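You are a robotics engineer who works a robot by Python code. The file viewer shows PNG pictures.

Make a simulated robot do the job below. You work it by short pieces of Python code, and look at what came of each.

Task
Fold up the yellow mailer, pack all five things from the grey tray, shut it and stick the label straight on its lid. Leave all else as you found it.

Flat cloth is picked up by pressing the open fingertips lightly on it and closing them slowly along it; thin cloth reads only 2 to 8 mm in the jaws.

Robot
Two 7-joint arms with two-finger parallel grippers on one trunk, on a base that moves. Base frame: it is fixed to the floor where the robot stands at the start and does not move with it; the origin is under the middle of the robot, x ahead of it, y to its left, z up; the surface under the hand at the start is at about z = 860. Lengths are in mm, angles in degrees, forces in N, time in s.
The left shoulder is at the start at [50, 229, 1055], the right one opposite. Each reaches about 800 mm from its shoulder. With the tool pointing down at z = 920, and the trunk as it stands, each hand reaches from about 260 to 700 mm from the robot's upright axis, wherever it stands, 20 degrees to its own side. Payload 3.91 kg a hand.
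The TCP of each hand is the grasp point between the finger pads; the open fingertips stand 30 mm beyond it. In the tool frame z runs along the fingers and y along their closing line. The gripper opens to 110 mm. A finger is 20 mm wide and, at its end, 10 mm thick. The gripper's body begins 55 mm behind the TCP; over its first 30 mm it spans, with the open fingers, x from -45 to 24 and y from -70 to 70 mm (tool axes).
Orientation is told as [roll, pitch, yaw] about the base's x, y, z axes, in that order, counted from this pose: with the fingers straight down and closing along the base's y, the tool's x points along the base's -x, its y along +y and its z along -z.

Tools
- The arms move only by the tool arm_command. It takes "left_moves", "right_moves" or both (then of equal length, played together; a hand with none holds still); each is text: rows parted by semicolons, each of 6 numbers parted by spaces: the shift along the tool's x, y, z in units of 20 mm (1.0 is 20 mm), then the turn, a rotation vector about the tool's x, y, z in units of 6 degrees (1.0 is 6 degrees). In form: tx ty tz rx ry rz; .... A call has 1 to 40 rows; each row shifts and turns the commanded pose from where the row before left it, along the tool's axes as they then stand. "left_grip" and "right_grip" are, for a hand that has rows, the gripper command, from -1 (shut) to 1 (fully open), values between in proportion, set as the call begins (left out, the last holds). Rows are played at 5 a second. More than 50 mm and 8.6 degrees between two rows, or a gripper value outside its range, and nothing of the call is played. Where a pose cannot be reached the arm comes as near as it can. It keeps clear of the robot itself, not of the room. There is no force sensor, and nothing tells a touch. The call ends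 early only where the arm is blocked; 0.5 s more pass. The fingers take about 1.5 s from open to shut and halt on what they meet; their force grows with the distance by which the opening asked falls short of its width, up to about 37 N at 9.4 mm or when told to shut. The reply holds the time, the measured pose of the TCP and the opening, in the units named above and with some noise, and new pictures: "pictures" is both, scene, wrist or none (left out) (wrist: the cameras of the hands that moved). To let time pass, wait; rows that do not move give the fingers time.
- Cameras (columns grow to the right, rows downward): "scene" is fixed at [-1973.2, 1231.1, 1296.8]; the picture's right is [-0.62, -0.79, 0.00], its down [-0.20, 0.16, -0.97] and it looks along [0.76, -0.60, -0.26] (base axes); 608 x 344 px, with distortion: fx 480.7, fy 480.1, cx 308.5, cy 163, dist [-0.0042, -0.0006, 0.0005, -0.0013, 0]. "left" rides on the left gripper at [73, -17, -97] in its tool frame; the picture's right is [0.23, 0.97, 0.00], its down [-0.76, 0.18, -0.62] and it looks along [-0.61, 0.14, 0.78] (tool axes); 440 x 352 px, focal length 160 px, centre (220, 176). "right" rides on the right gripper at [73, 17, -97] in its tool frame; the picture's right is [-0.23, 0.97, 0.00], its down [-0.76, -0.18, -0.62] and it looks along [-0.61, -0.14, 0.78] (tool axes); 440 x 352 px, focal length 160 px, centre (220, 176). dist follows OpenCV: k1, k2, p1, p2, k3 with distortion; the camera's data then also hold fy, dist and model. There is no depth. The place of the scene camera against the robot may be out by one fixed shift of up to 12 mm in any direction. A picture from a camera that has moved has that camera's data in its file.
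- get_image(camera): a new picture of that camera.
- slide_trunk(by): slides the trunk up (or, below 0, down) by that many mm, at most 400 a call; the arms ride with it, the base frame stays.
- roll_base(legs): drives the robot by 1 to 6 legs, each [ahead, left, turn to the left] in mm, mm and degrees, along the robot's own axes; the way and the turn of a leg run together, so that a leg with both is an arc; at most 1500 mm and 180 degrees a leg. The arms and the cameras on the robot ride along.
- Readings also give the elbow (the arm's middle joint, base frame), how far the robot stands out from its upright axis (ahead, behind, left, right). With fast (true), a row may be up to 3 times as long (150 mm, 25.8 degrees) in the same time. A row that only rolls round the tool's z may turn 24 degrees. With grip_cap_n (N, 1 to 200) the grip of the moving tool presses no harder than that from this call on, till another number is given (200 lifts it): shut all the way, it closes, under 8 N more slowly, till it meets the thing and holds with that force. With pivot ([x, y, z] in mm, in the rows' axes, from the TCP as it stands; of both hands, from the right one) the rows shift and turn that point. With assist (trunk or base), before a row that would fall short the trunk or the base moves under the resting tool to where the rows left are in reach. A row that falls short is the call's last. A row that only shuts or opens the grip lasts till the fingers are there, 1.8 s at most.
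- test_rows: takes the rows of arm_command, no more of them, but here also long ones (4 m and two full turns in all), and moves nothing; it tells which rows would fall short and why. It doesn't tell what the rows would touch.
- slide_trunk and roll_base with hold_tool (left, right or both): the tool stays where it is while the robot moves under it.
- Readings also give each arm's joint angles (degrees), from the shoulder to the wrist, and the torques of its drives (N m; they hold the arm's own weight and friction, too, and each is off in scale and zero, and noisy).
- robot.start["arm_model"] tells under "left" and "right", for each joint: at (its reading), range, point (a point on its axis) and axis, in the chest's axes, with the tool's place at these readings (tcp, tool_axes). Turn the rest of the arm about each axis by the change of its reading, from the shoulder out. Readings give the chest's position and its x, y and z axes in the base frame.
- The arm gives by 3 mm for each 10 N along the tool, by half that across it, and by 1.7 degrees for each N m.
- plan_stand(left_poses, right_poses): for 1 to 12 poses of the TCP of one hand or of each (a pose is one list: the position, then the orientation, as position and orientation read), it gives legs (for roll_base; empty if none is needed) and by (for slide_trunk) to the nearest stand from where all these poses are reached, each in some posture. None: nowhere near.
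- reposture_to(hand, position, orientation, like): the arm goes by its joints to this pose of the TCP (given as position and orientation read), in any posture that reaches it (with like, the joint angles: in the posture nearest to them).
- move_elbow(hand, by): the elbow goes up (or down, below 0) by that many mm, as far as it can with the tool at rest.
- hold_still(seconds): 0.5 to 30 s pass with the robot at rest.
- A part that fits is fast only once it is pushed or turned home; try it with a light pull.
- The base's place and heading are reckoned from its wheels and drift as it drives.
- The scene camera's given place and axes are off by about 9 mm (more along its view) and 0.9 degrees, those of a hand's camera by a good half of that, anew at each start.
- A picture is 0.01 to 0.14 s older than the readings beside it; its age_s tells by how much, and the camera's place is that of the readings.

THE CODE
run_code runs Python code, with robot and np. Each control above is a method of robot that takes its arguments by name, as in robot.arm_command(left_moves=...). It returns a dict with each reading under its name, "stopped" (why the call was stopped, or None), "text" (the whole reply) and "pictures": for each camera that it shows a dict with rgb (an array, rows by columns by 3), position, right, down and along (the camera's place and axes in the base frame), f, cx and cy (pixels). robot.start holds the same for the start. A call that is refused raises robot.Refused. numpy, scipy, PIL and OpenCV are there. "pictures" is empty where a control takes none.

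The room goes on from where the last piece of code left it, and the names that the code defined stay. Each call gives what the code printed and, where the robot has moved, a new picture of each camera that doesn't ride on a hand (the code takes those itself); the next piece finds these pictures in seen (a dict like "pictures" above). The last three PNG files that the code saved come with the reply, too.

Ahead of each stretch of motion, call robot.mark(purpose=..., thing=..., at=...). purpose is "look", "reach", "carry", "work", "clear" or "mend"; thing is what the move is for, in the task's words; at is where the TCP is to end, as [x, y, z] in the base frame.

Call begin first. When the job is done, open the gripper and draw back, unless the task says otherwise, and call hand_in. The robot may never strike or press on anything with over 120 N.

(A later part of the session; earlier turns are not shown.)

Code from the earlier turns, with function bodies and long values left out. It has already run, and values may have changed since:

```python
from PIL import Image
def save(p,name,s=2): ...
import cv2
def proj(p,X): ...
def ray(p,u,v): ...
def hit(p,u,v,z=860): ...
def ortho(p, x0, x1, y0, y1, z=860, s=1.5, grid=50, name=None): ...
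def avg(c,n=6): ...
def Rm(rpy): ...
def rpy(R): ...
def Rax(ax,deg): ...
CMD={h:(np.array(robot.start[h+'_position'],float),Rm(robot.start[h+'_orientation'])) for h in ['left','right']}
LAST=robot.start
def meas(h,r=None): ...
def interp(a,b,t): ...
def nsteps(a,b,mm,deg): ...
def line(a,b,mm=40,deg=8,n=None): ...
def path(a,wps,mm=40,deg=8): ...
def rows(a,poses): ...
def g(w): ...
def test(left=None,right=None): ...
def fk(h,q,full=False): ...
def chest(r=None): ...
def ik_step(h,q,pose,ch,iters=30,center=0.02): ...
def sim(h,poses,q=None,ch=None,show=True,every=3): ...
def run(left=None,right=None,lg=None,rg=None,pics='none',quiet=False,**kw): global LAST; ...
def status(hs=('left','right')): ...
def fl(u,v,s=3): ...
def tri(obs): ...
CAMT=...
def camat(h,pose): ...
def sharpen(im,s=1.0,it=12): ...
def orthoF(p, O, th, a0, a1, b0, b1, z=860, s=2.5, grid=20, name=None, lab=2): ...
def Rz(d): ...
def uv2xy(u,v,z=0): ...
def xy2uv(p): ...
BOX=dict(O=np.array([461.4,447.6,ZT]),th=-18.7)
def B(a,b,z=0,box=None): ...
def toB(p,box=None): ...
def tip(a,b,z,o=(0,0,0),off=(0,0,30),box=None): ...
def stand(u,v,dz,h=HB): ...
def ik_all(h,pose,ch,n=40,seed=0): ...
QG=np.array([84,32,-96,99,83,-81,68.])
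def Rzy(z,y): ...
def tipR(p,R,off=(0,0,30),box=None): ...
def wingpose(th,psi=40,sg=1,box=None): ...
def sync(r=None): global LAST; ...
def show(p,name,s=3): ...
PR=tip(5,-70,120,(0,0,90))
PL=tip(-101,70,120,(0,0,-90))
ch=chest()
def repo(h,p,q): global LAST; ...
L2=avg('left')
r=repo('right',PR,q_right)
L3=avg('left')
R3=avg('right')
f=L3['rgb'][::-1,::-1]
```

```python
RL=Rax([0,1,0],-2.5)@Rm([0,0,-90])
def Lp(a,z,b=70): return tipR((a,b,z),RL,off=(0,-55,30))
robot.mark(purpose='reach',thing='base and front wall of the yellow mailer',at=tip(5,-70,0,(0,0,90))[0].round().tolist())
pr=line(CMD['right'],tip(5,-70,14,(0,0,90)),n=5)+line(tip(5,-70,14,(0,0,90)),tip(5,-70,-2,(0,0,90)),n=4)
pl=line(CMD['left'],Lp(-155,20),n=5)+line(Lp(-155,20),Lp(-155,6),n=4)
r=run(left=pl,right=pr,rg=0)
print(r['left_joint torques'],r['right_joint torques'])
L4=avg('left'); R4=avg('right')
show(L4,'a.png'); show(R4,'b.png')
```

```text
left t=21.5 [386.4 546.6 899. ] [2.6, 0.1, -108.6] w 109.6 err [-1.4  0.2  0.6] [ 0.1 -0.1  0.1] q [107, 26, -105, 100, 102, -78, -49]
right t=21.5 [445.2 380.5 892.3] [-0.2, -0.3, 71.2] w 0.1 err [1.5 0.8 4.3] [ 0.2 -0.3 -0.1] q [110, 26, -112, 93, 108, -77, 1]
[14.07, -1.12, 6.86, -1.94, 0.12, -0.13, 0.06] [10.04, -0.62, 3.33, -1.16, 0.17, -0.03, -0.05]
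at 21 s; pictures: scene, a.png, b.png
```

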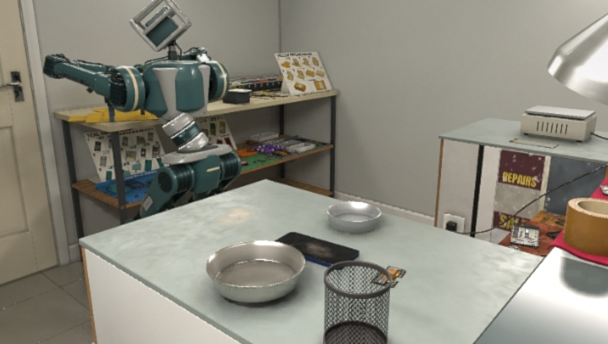

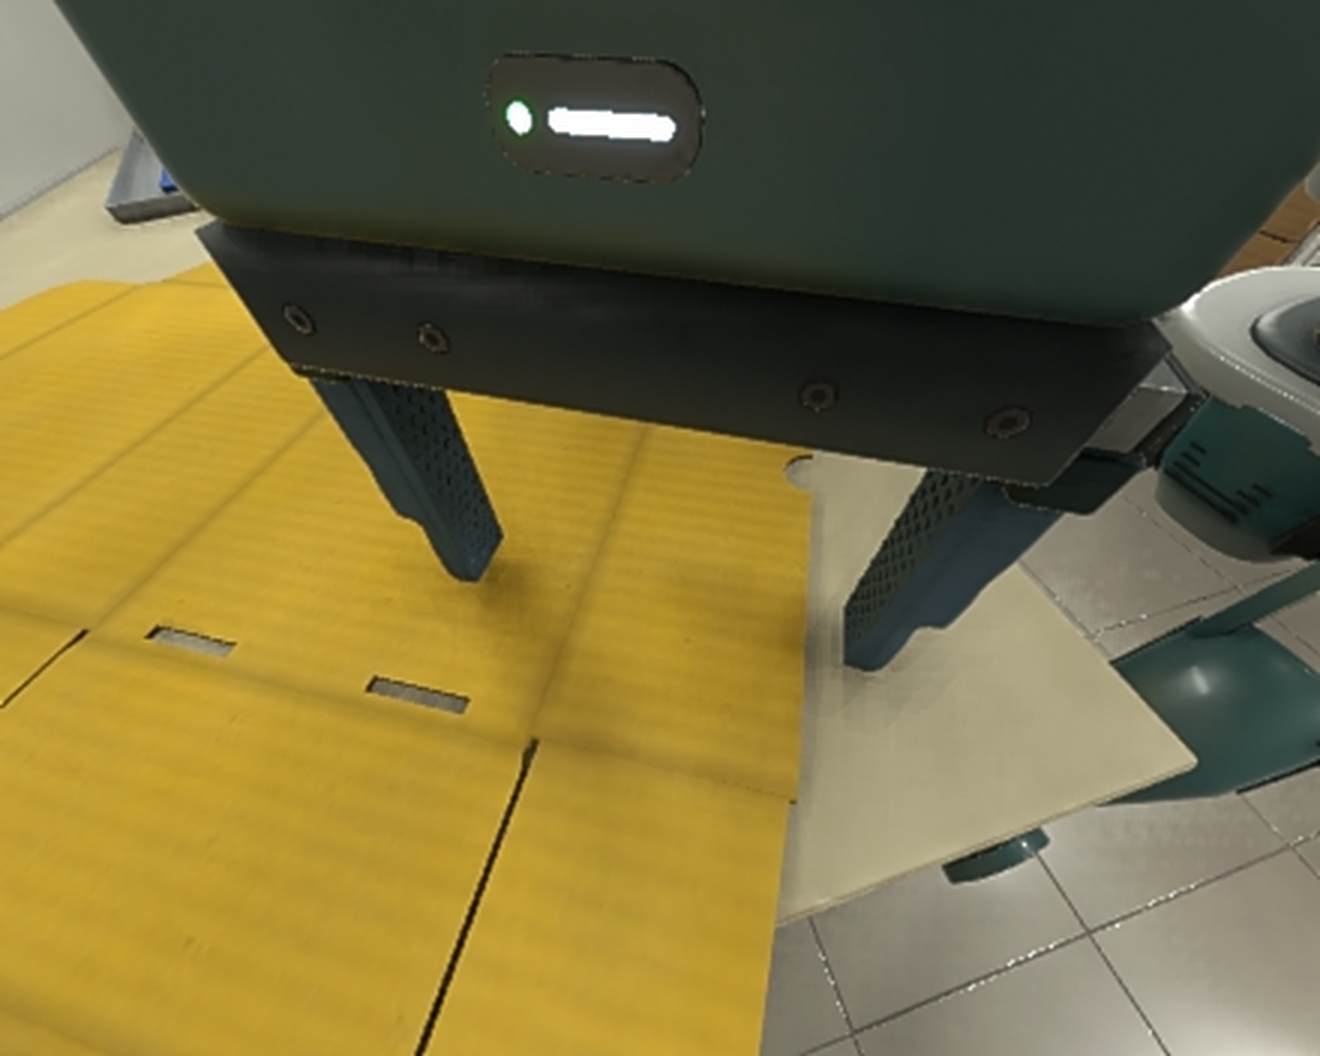

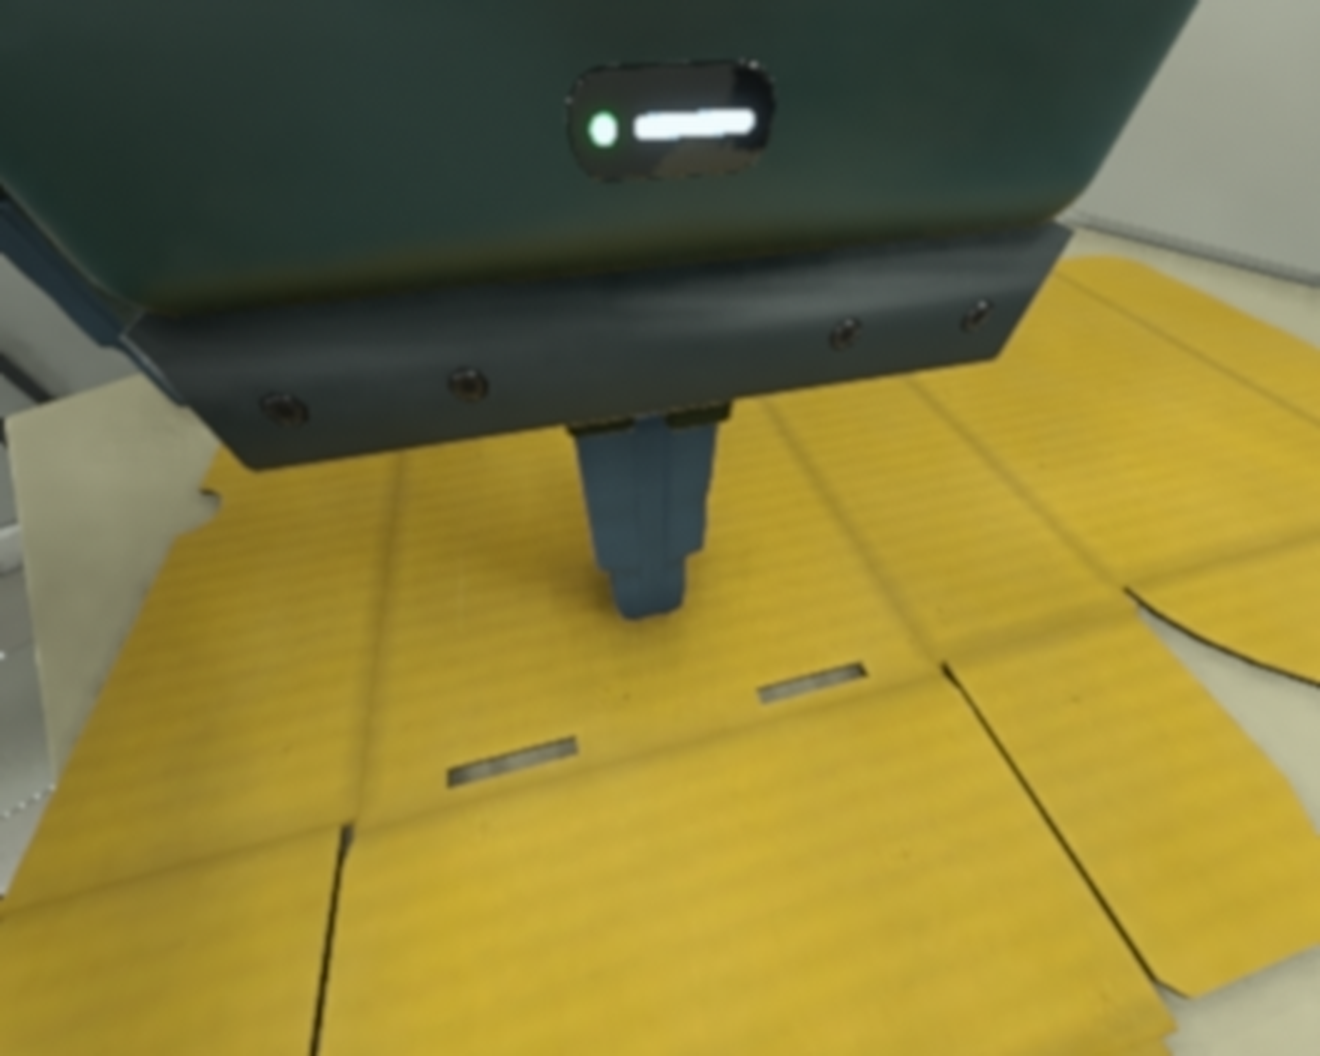

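```python
def crop(p,u0,v0,w,h,s=10,pts=None,flip=False):
    im=np.array(Image.fromarray(p['rgb'][v0:v0+h,u0:u0+w]).resize((w*s,h*s),Image.BICUBIC))
    for u in range((u0//10+1)*10,u0+w,10):
        x=int((u-u0+.5)*s); cv2.line(im,(x,0),(x,8),(255,0,0),1); cv2.putText(im,str(u),(x-12,20),0,0.4,(255,0,0),1)
    for v in range((v0//10+1)*10,v0+h,10):
        y=int((v-v0+.5)*s); cv2.line(im,(0,y),(8,y),(255,0,0),1); cv2.putText(im,str(v),(10,y+4),0,0.4,(255,0,0),1)
    if pts is not None:
        for q in pts: cv2.drawMarker(im,(int((q[0]-u0+.5)*s),int((q[1]-v0+.5)*s)),(255,0,0),cv2.MARKER_CROSS,14,1)
    return im
def toolcam(h):
    c=CAMT[h]; return dict(position=c[0],right=c[1],down=c[2],along=c[3],f=160.1,cx=220,cy=176)
tp=np.array([[x,y,30] for y in (-54.85,54.85) for x in (-10,10)])
for h,p in (('left',L3),('right',R3)):
    uv=proj(toolcam(h),tp)[0]; print(h,uv.round(1).tolist())
    Image.fromarray(crop(p,140,115,160,70,10,uv)).save(h+'.png')
orthoF(L4,BOX['O'],BOX['th'],-170,100,-10,200,z=862,s=4.5,grid=10,name='c.png');
print(L4['position'],meas('left')[0]+meas('left')[1]@CAMT['left'][0])
```

```text
left [[158.2, 151.2], [158.0, 130.5], [271.1, 173.2], [280.3, 156.4]]
right [[168.9, 173.2], [159.7, 156.4], [281.8, 151.2], [282.0, 130.5]]
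[389.3 622.  995.2] [389.36462358 622.44818943 995.25623703]
at 21 s; pictures: left.png, right.png, c.png
```

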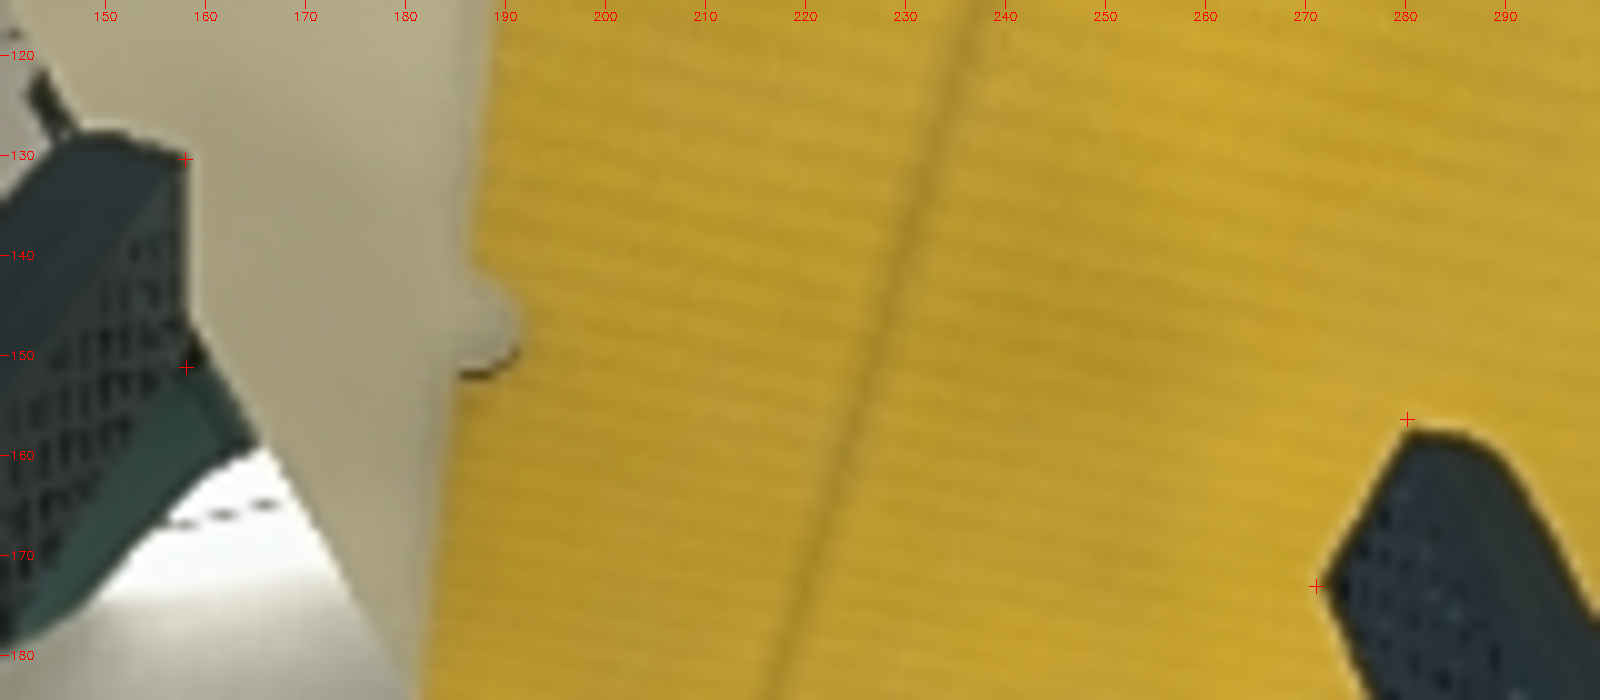

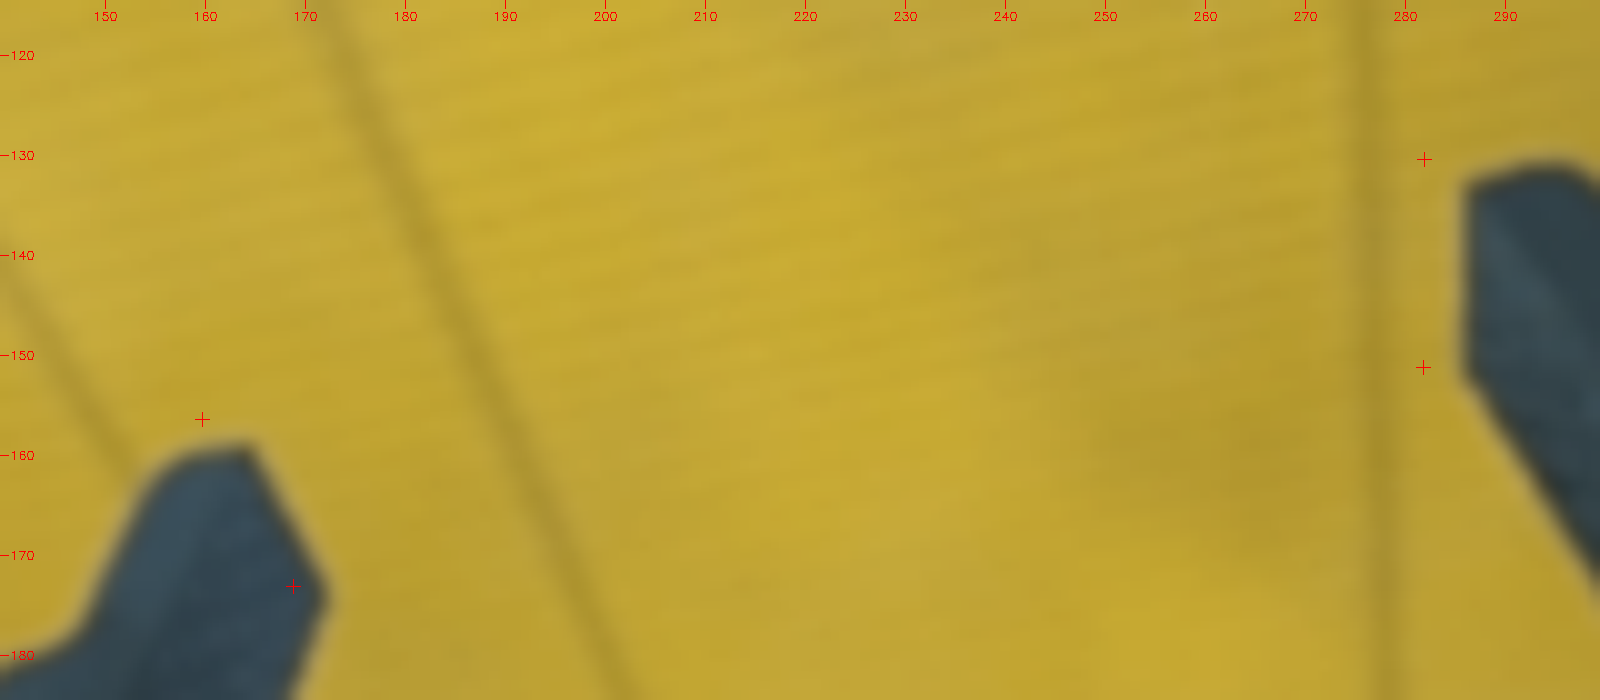

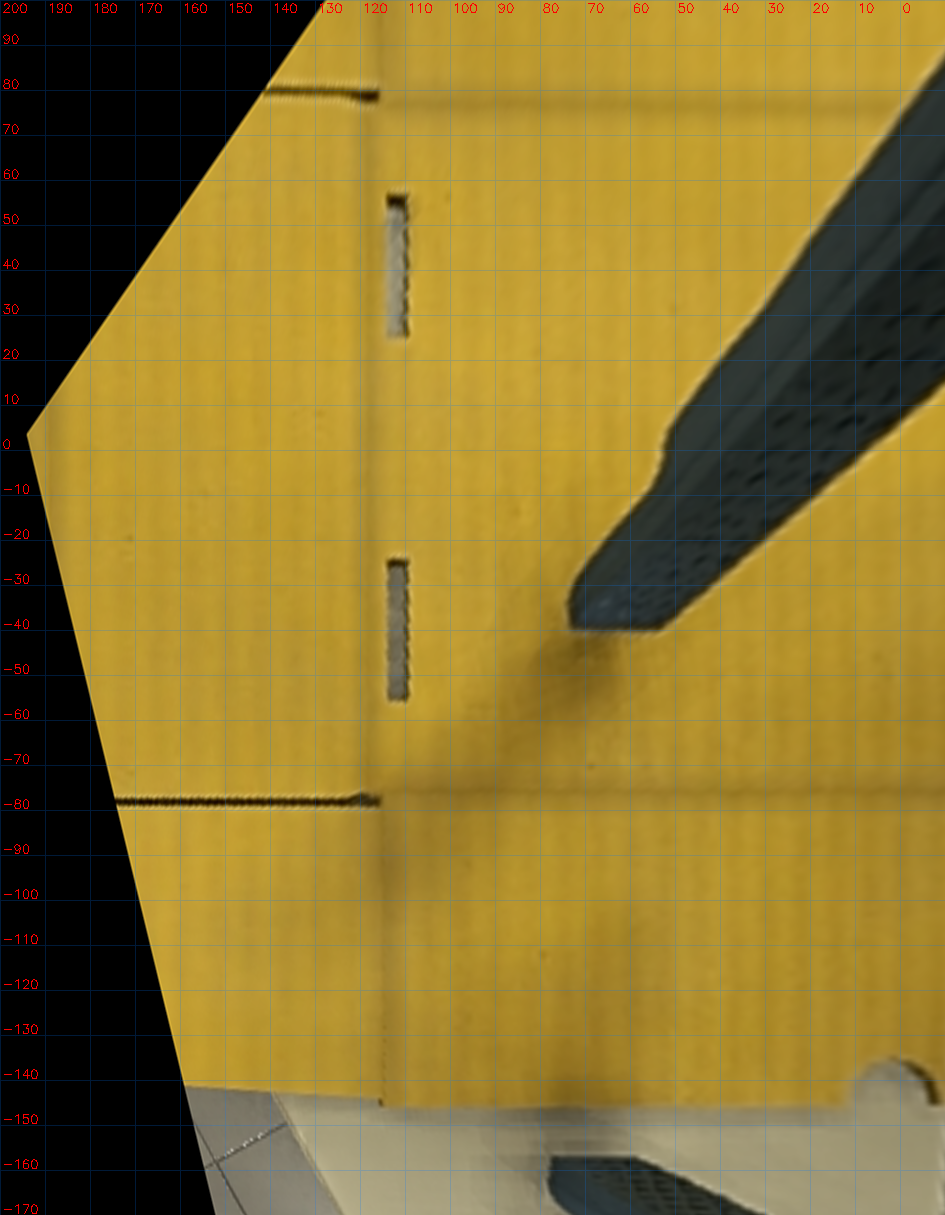

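```python
robot.mark(purpose='work',thing='front wall of the yellow mailer',at=Lp(-143,16)[0].round().tolist())
def arcp(th,r=66.5,a0=-76.2,z0=1.5): return (a0-r*np.cos(np.radians(th)), z0-1.5+r*np.sin(np.radians(th)))
pl=[Lp(-153,2),Lp(-152,-0.6),Lp(-149,-0.8),Lp(-146,-0.8),Lp(-143.5,-0.8),Lp(-142.3,-0.6)]+[Lp(*arcp(t)) for t in (2,5,9,14,19)]
pr=[tip(5,-70,-3.5,(0,0,90)),tip(5,-70,-5,(0,0,90))]
r=run(left=pl,right=pr)
print(r['left_joint torques'],r['right_joint torques'])
L5=avg('left'); R5=avg('right')
show(L5,'a.png'); show(R5,'b.png')
```

```text
left t=24.7 [402.8 542.  914.7] [2.6, 0.1, -108.6] w 109.6 err [-0.1  0.7  0.7] [ 0.1 -0.1  0.1] q [108, 24, -104, 95, 104, -81, -51]
right t=24.7 [445.4 380.4 892.3] [-0.3, -0.3, 71.2] w 0.1 err [1.7 0.7 7.3] [ 0.2 -0.4 -0.1] q [110, 26, -112, 93, 107, -77, 1]
[14.53, -1.35, 6.67, -2.17, 0.06, -0.02, 0.0] [7.59, -1.36, 2.23, -0.61, 0.2, 0.24, -0.06]
at 25 s; pictures: scene, a.png, b.png
```

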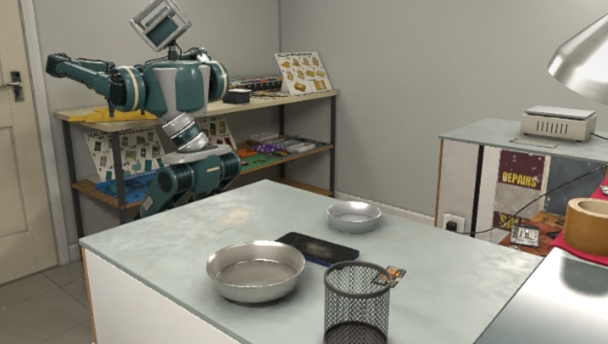

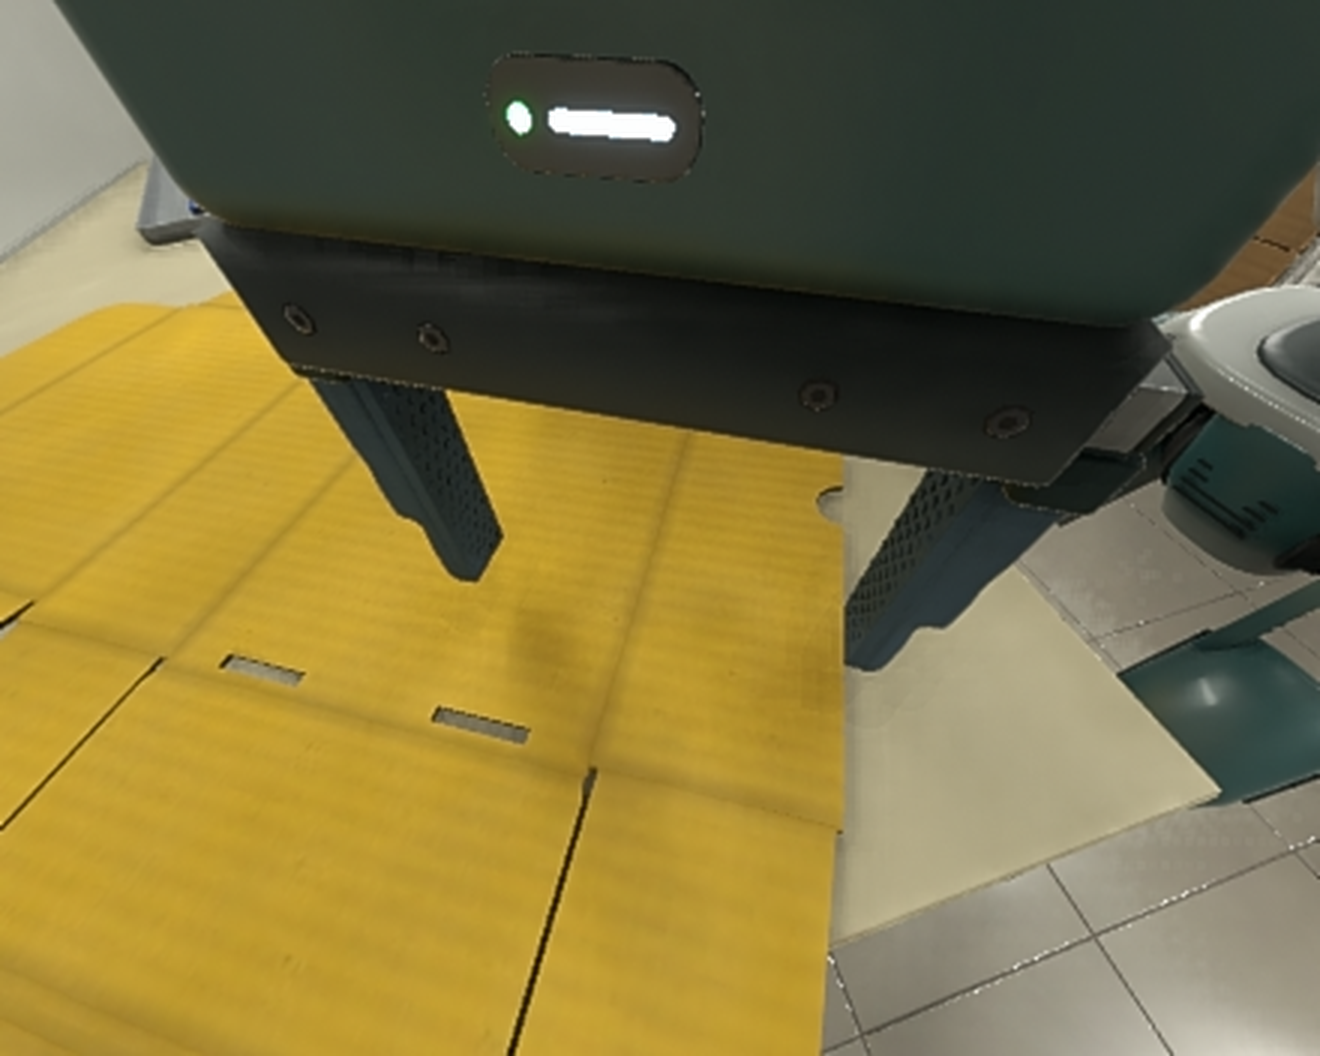

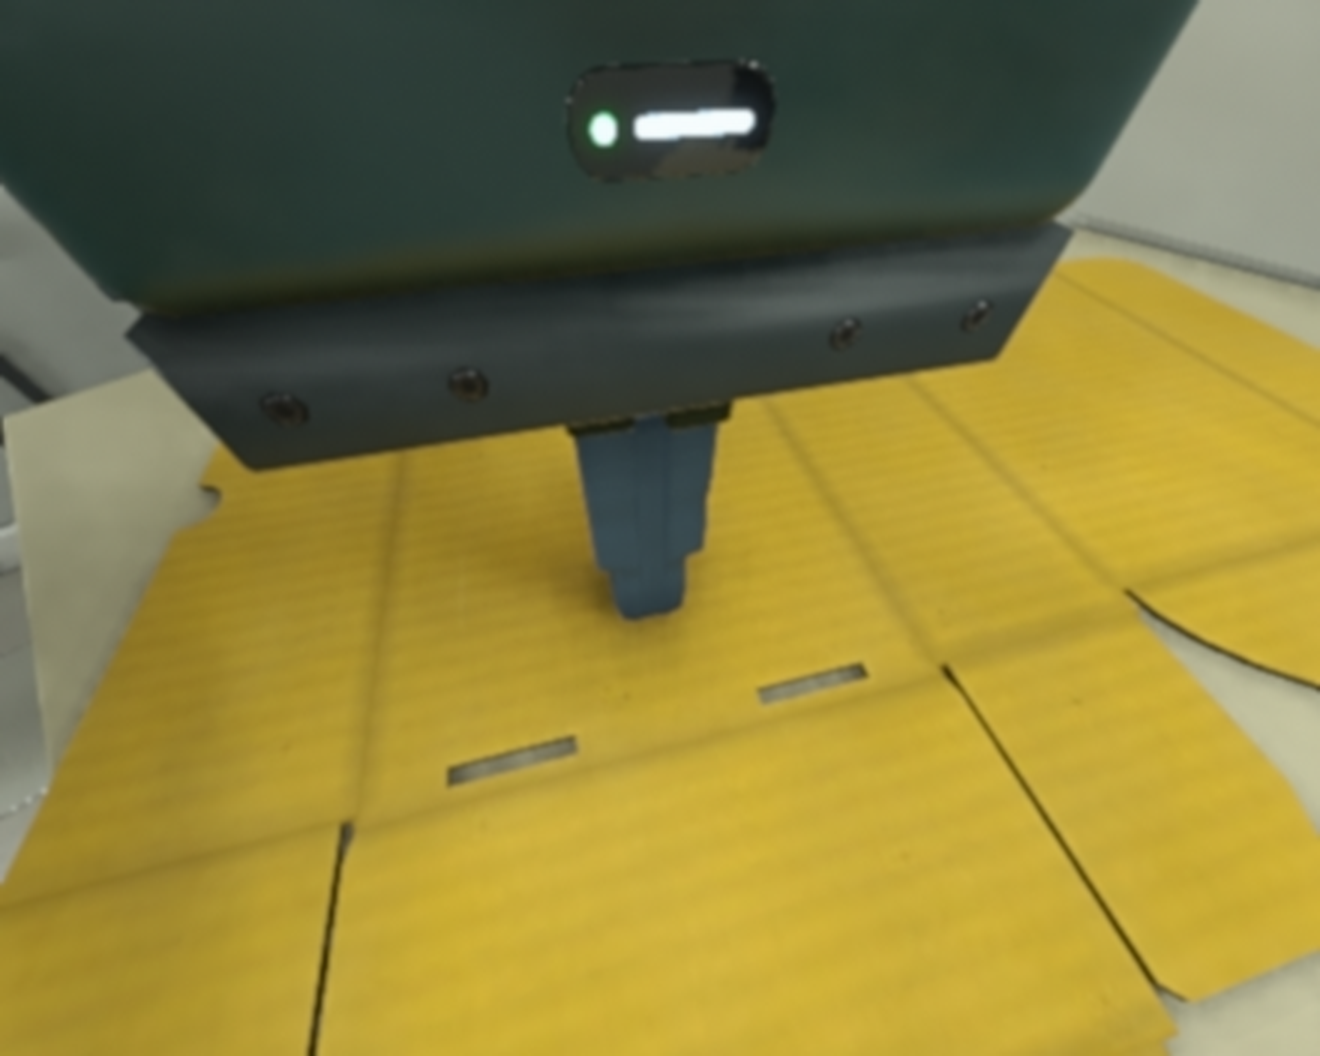

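```python
a=orthoF(L4,BOX['O'],BOX['th'],-170,100,-10,170,z=862,s=4.2,grid=10)
b=orthoF(L5,BOX['O'],BOX['th'],-170,100,-10,170,z=862,s=4.2,grid=10)
Image.fromarray(np.hstack([a,b])).save('a.png')
Image.fromarray(np.hstack([crop(R4,350,50,90,170,7),crop(R5,350,50,90,170,7)])).save('b.png')
```

```text
at 25 s; pictures: a.png, b.png
```

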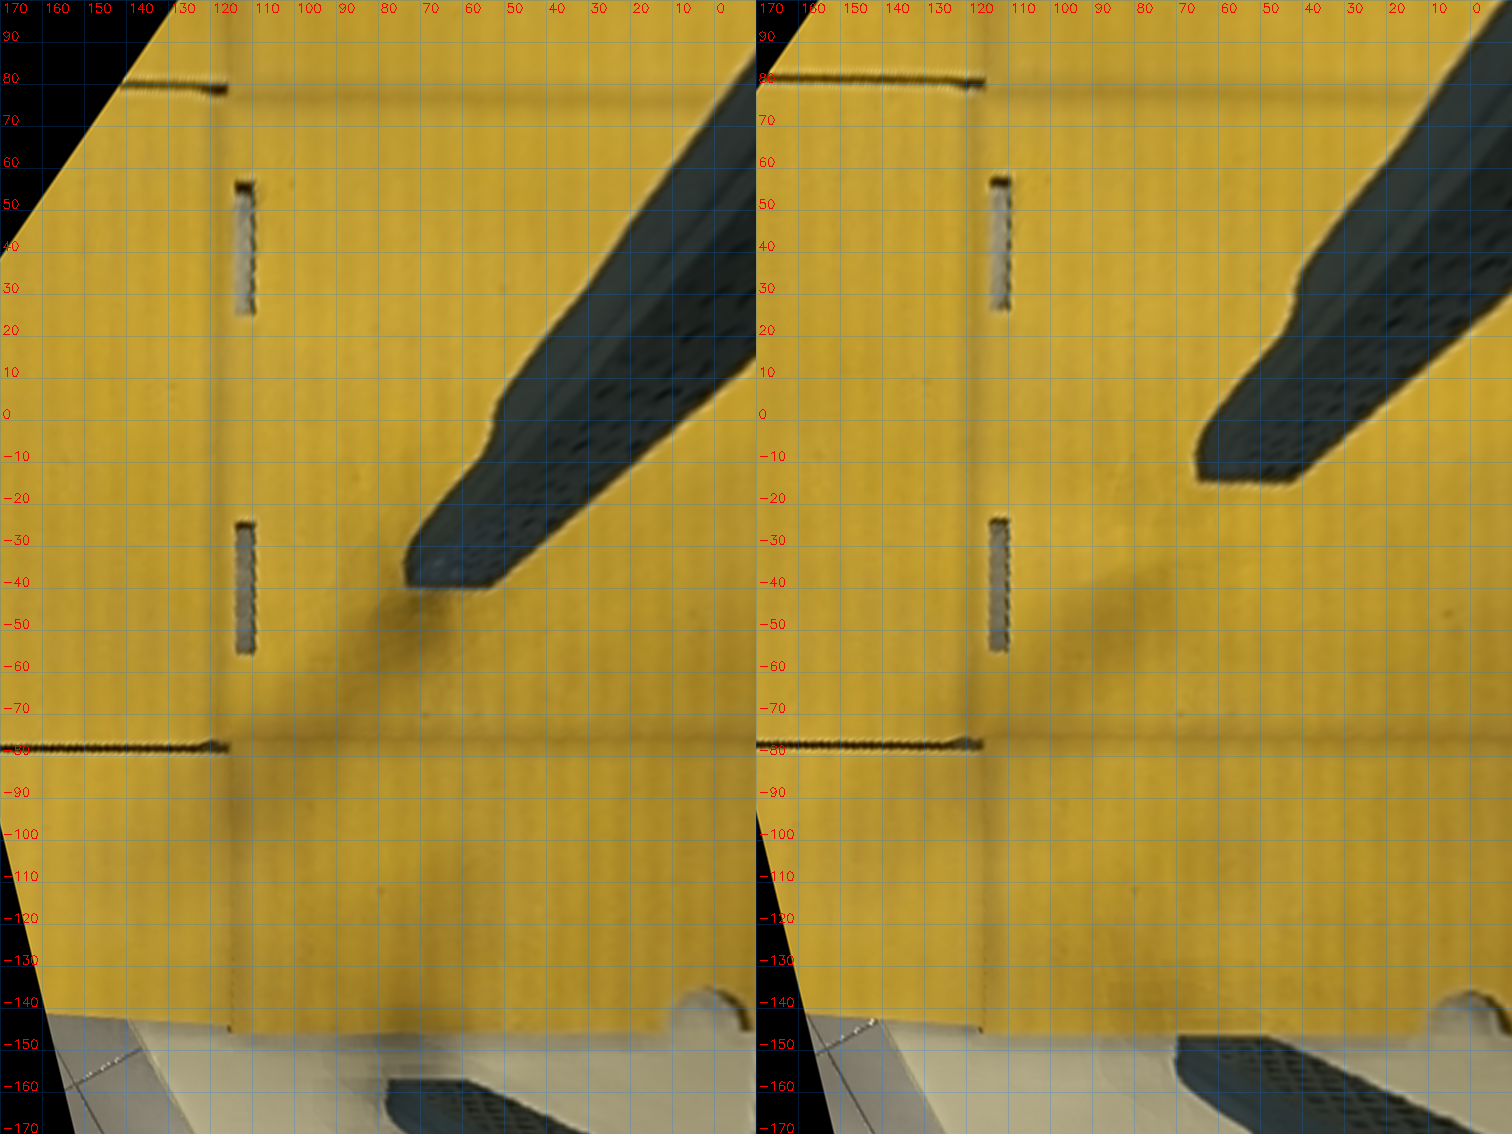

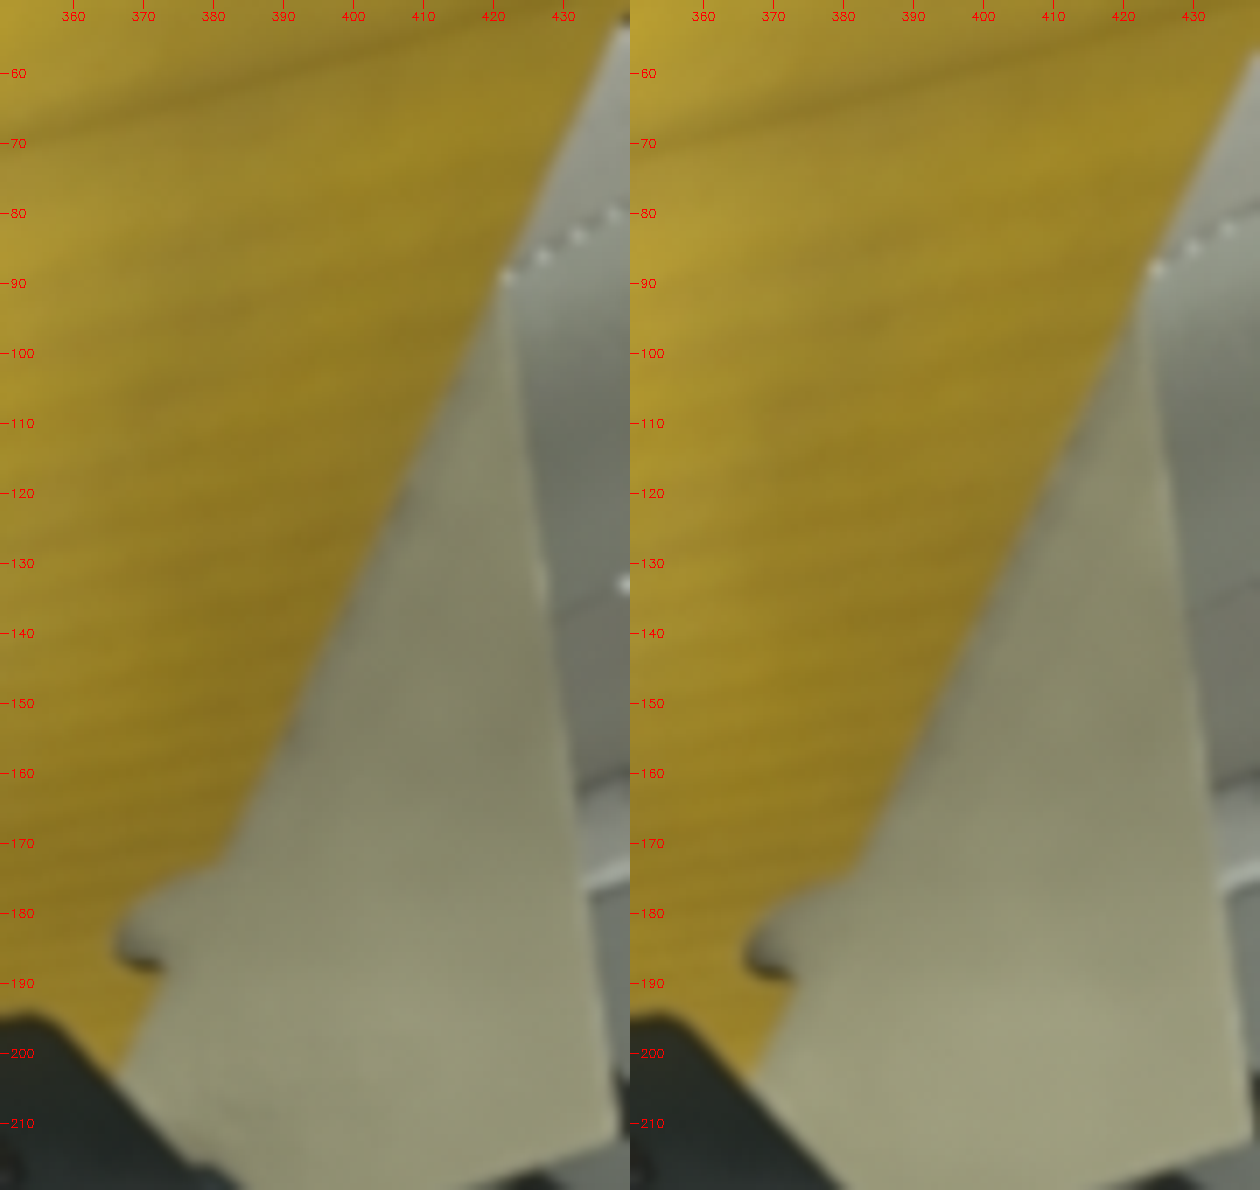

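```python
robot.mark(purpose='mend',thing='front wall of the yellow mailer',at=Lp(-142,-1.5)[0].round().tolist())
pl=[Lp(-149,13),Lp(-151,3),Lp(-151,-1.5),Lp(-148,-1.5),Lp(-145,-1.5),Lp(-142,-1.5)]
r=run(left=pl)
def pt(h,off): m=meas(h); return toB(m[0]+m[1]@np.array(off,float))
print(pt('left',(0,-55,30)),pt('left',(0,55,30)),r['left_joint torques'],r['right_joint torques'])
L6=avg('left'); R6=avg('right')
orthoF(L6,BOX['O'],BOX['th'],-170,100,-10,170,z=862,s=4.2,grid=10,name='a.png')
Image.fromarray(crop(L6,125,110,70,60,14)).save('b.png')
```

```text
left t=26.2 [397.  542.9 892. ] [1.7, 0.1, -108.6] w 109.6 err [-3.1  0.7  1.1] [0.4 0.7 0.1] q [106, 24, -106, 96, 103, -79, -51]
[-145.64057881   69.58244986    0.38160893] [-35.68915172  69.76865598   3.64489081] [14.19, -1.18, 6.76, -4.12, -0.92, 1.01, -0.03] [7.61, -1.36, 2.33, -0.36, 0.42, 0.14, -0.05]
at 26 s; pictures: scene, a.png, b.png
```

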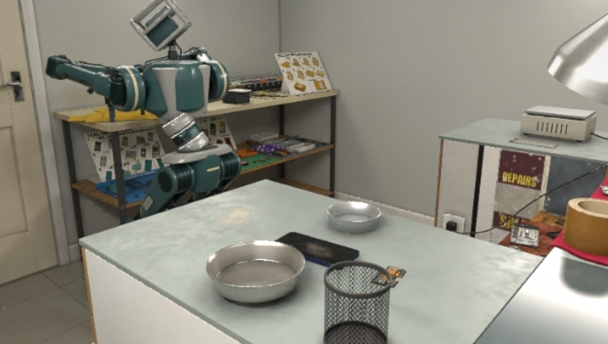

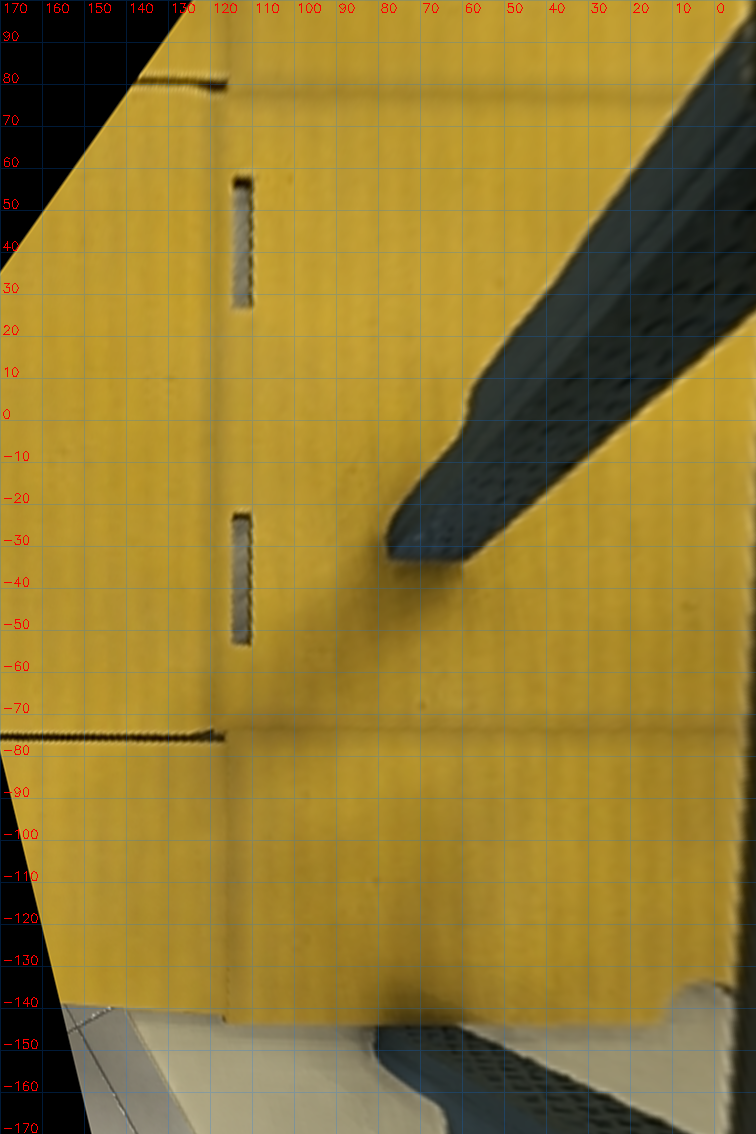

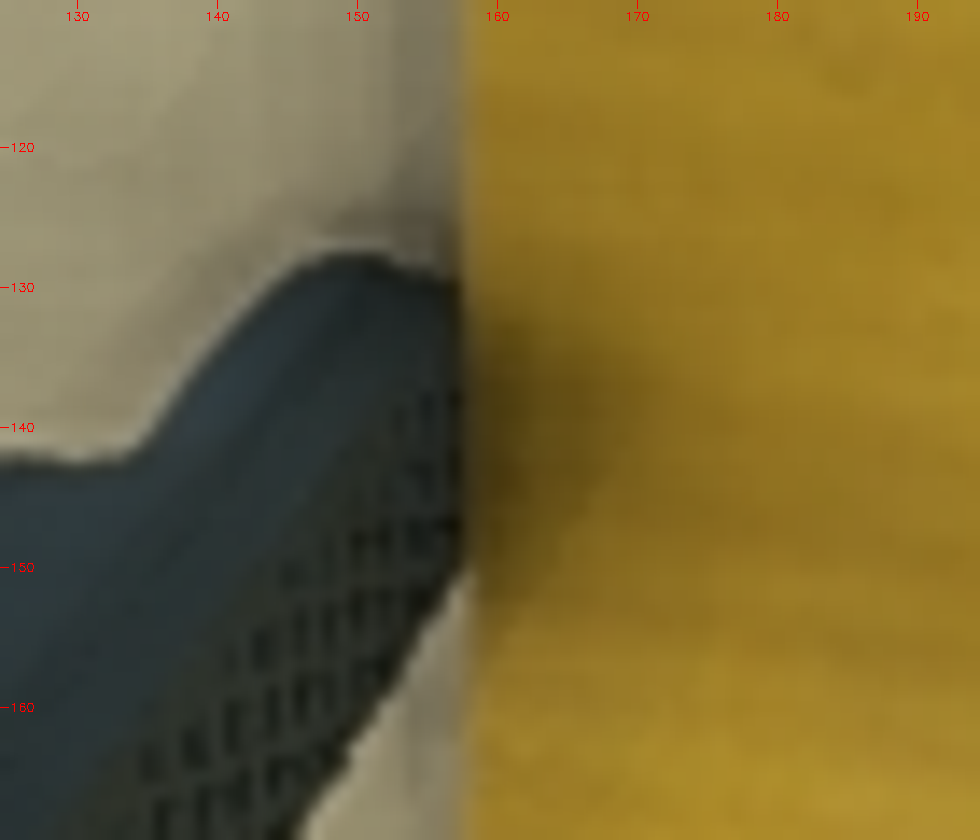

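```python
def Lq(a,z,t,b=70): return tipR((a,b,z),Rax([0,1,0],-t)@Rm([0,0,-90]),off=(0,-55,30))
robot.mark(purpose='work',thing='front wall of the yellow mailer',at=Lq(-137,8,10)[0].round().tolist())
pl=[Lq(-141,-1.5,2.5),Lq(-139.5,-1,2.5),Lq(-138.5,1,3),Lq(-138,3.5,6),Lq(-137.5,7,10)]
pr=[tip(5,-70,-7,(0,0,90)),tip(5,-70,-8.5,(0,0,90))]
r=run(left=pl,right=pr)
print(pt('left',(0,-55,30)),pt('left',(0,55,30)),r['left_joint torques'],r['right_joint torques'])
L7=avg('left'); R7=avg('right')
show(L7,'a.png'); show(R7,'b.png')
Image.fromarray(crop(L7,125,110,70,60,14)).save('c.png')
```

```text
left t=27.5 [398.9 544.9 904.7] [9.3, 0.5, -109.0] w 109.6 err [-1.1  2.6 -1.4] [ 0.7  0.5 -0.3] q [108, 28, -105, 102, 97, -74, -47]
right t=27.5 [445.6 379.6 892.4] [-0.6, -0.3, 71.0] w 0.1 err [ 1.9 -0.1 10.9] [ 0.1 -0.7 -0.3] q [110, 26, -112, 93, 107, -76, 1]
[-139.8227997    72.71996993    6.20758408] [-31.27097116  71.99646     23.98332753] [16.09, -2.07, 8.87, -3.58, -0.4, 1.46, 0.15] [5.49, -2.63, 1.13, 0.22, 0.65, 0.47, -0.06]
at 28 s; pictures: scene, a.png, b.png, c.png
```

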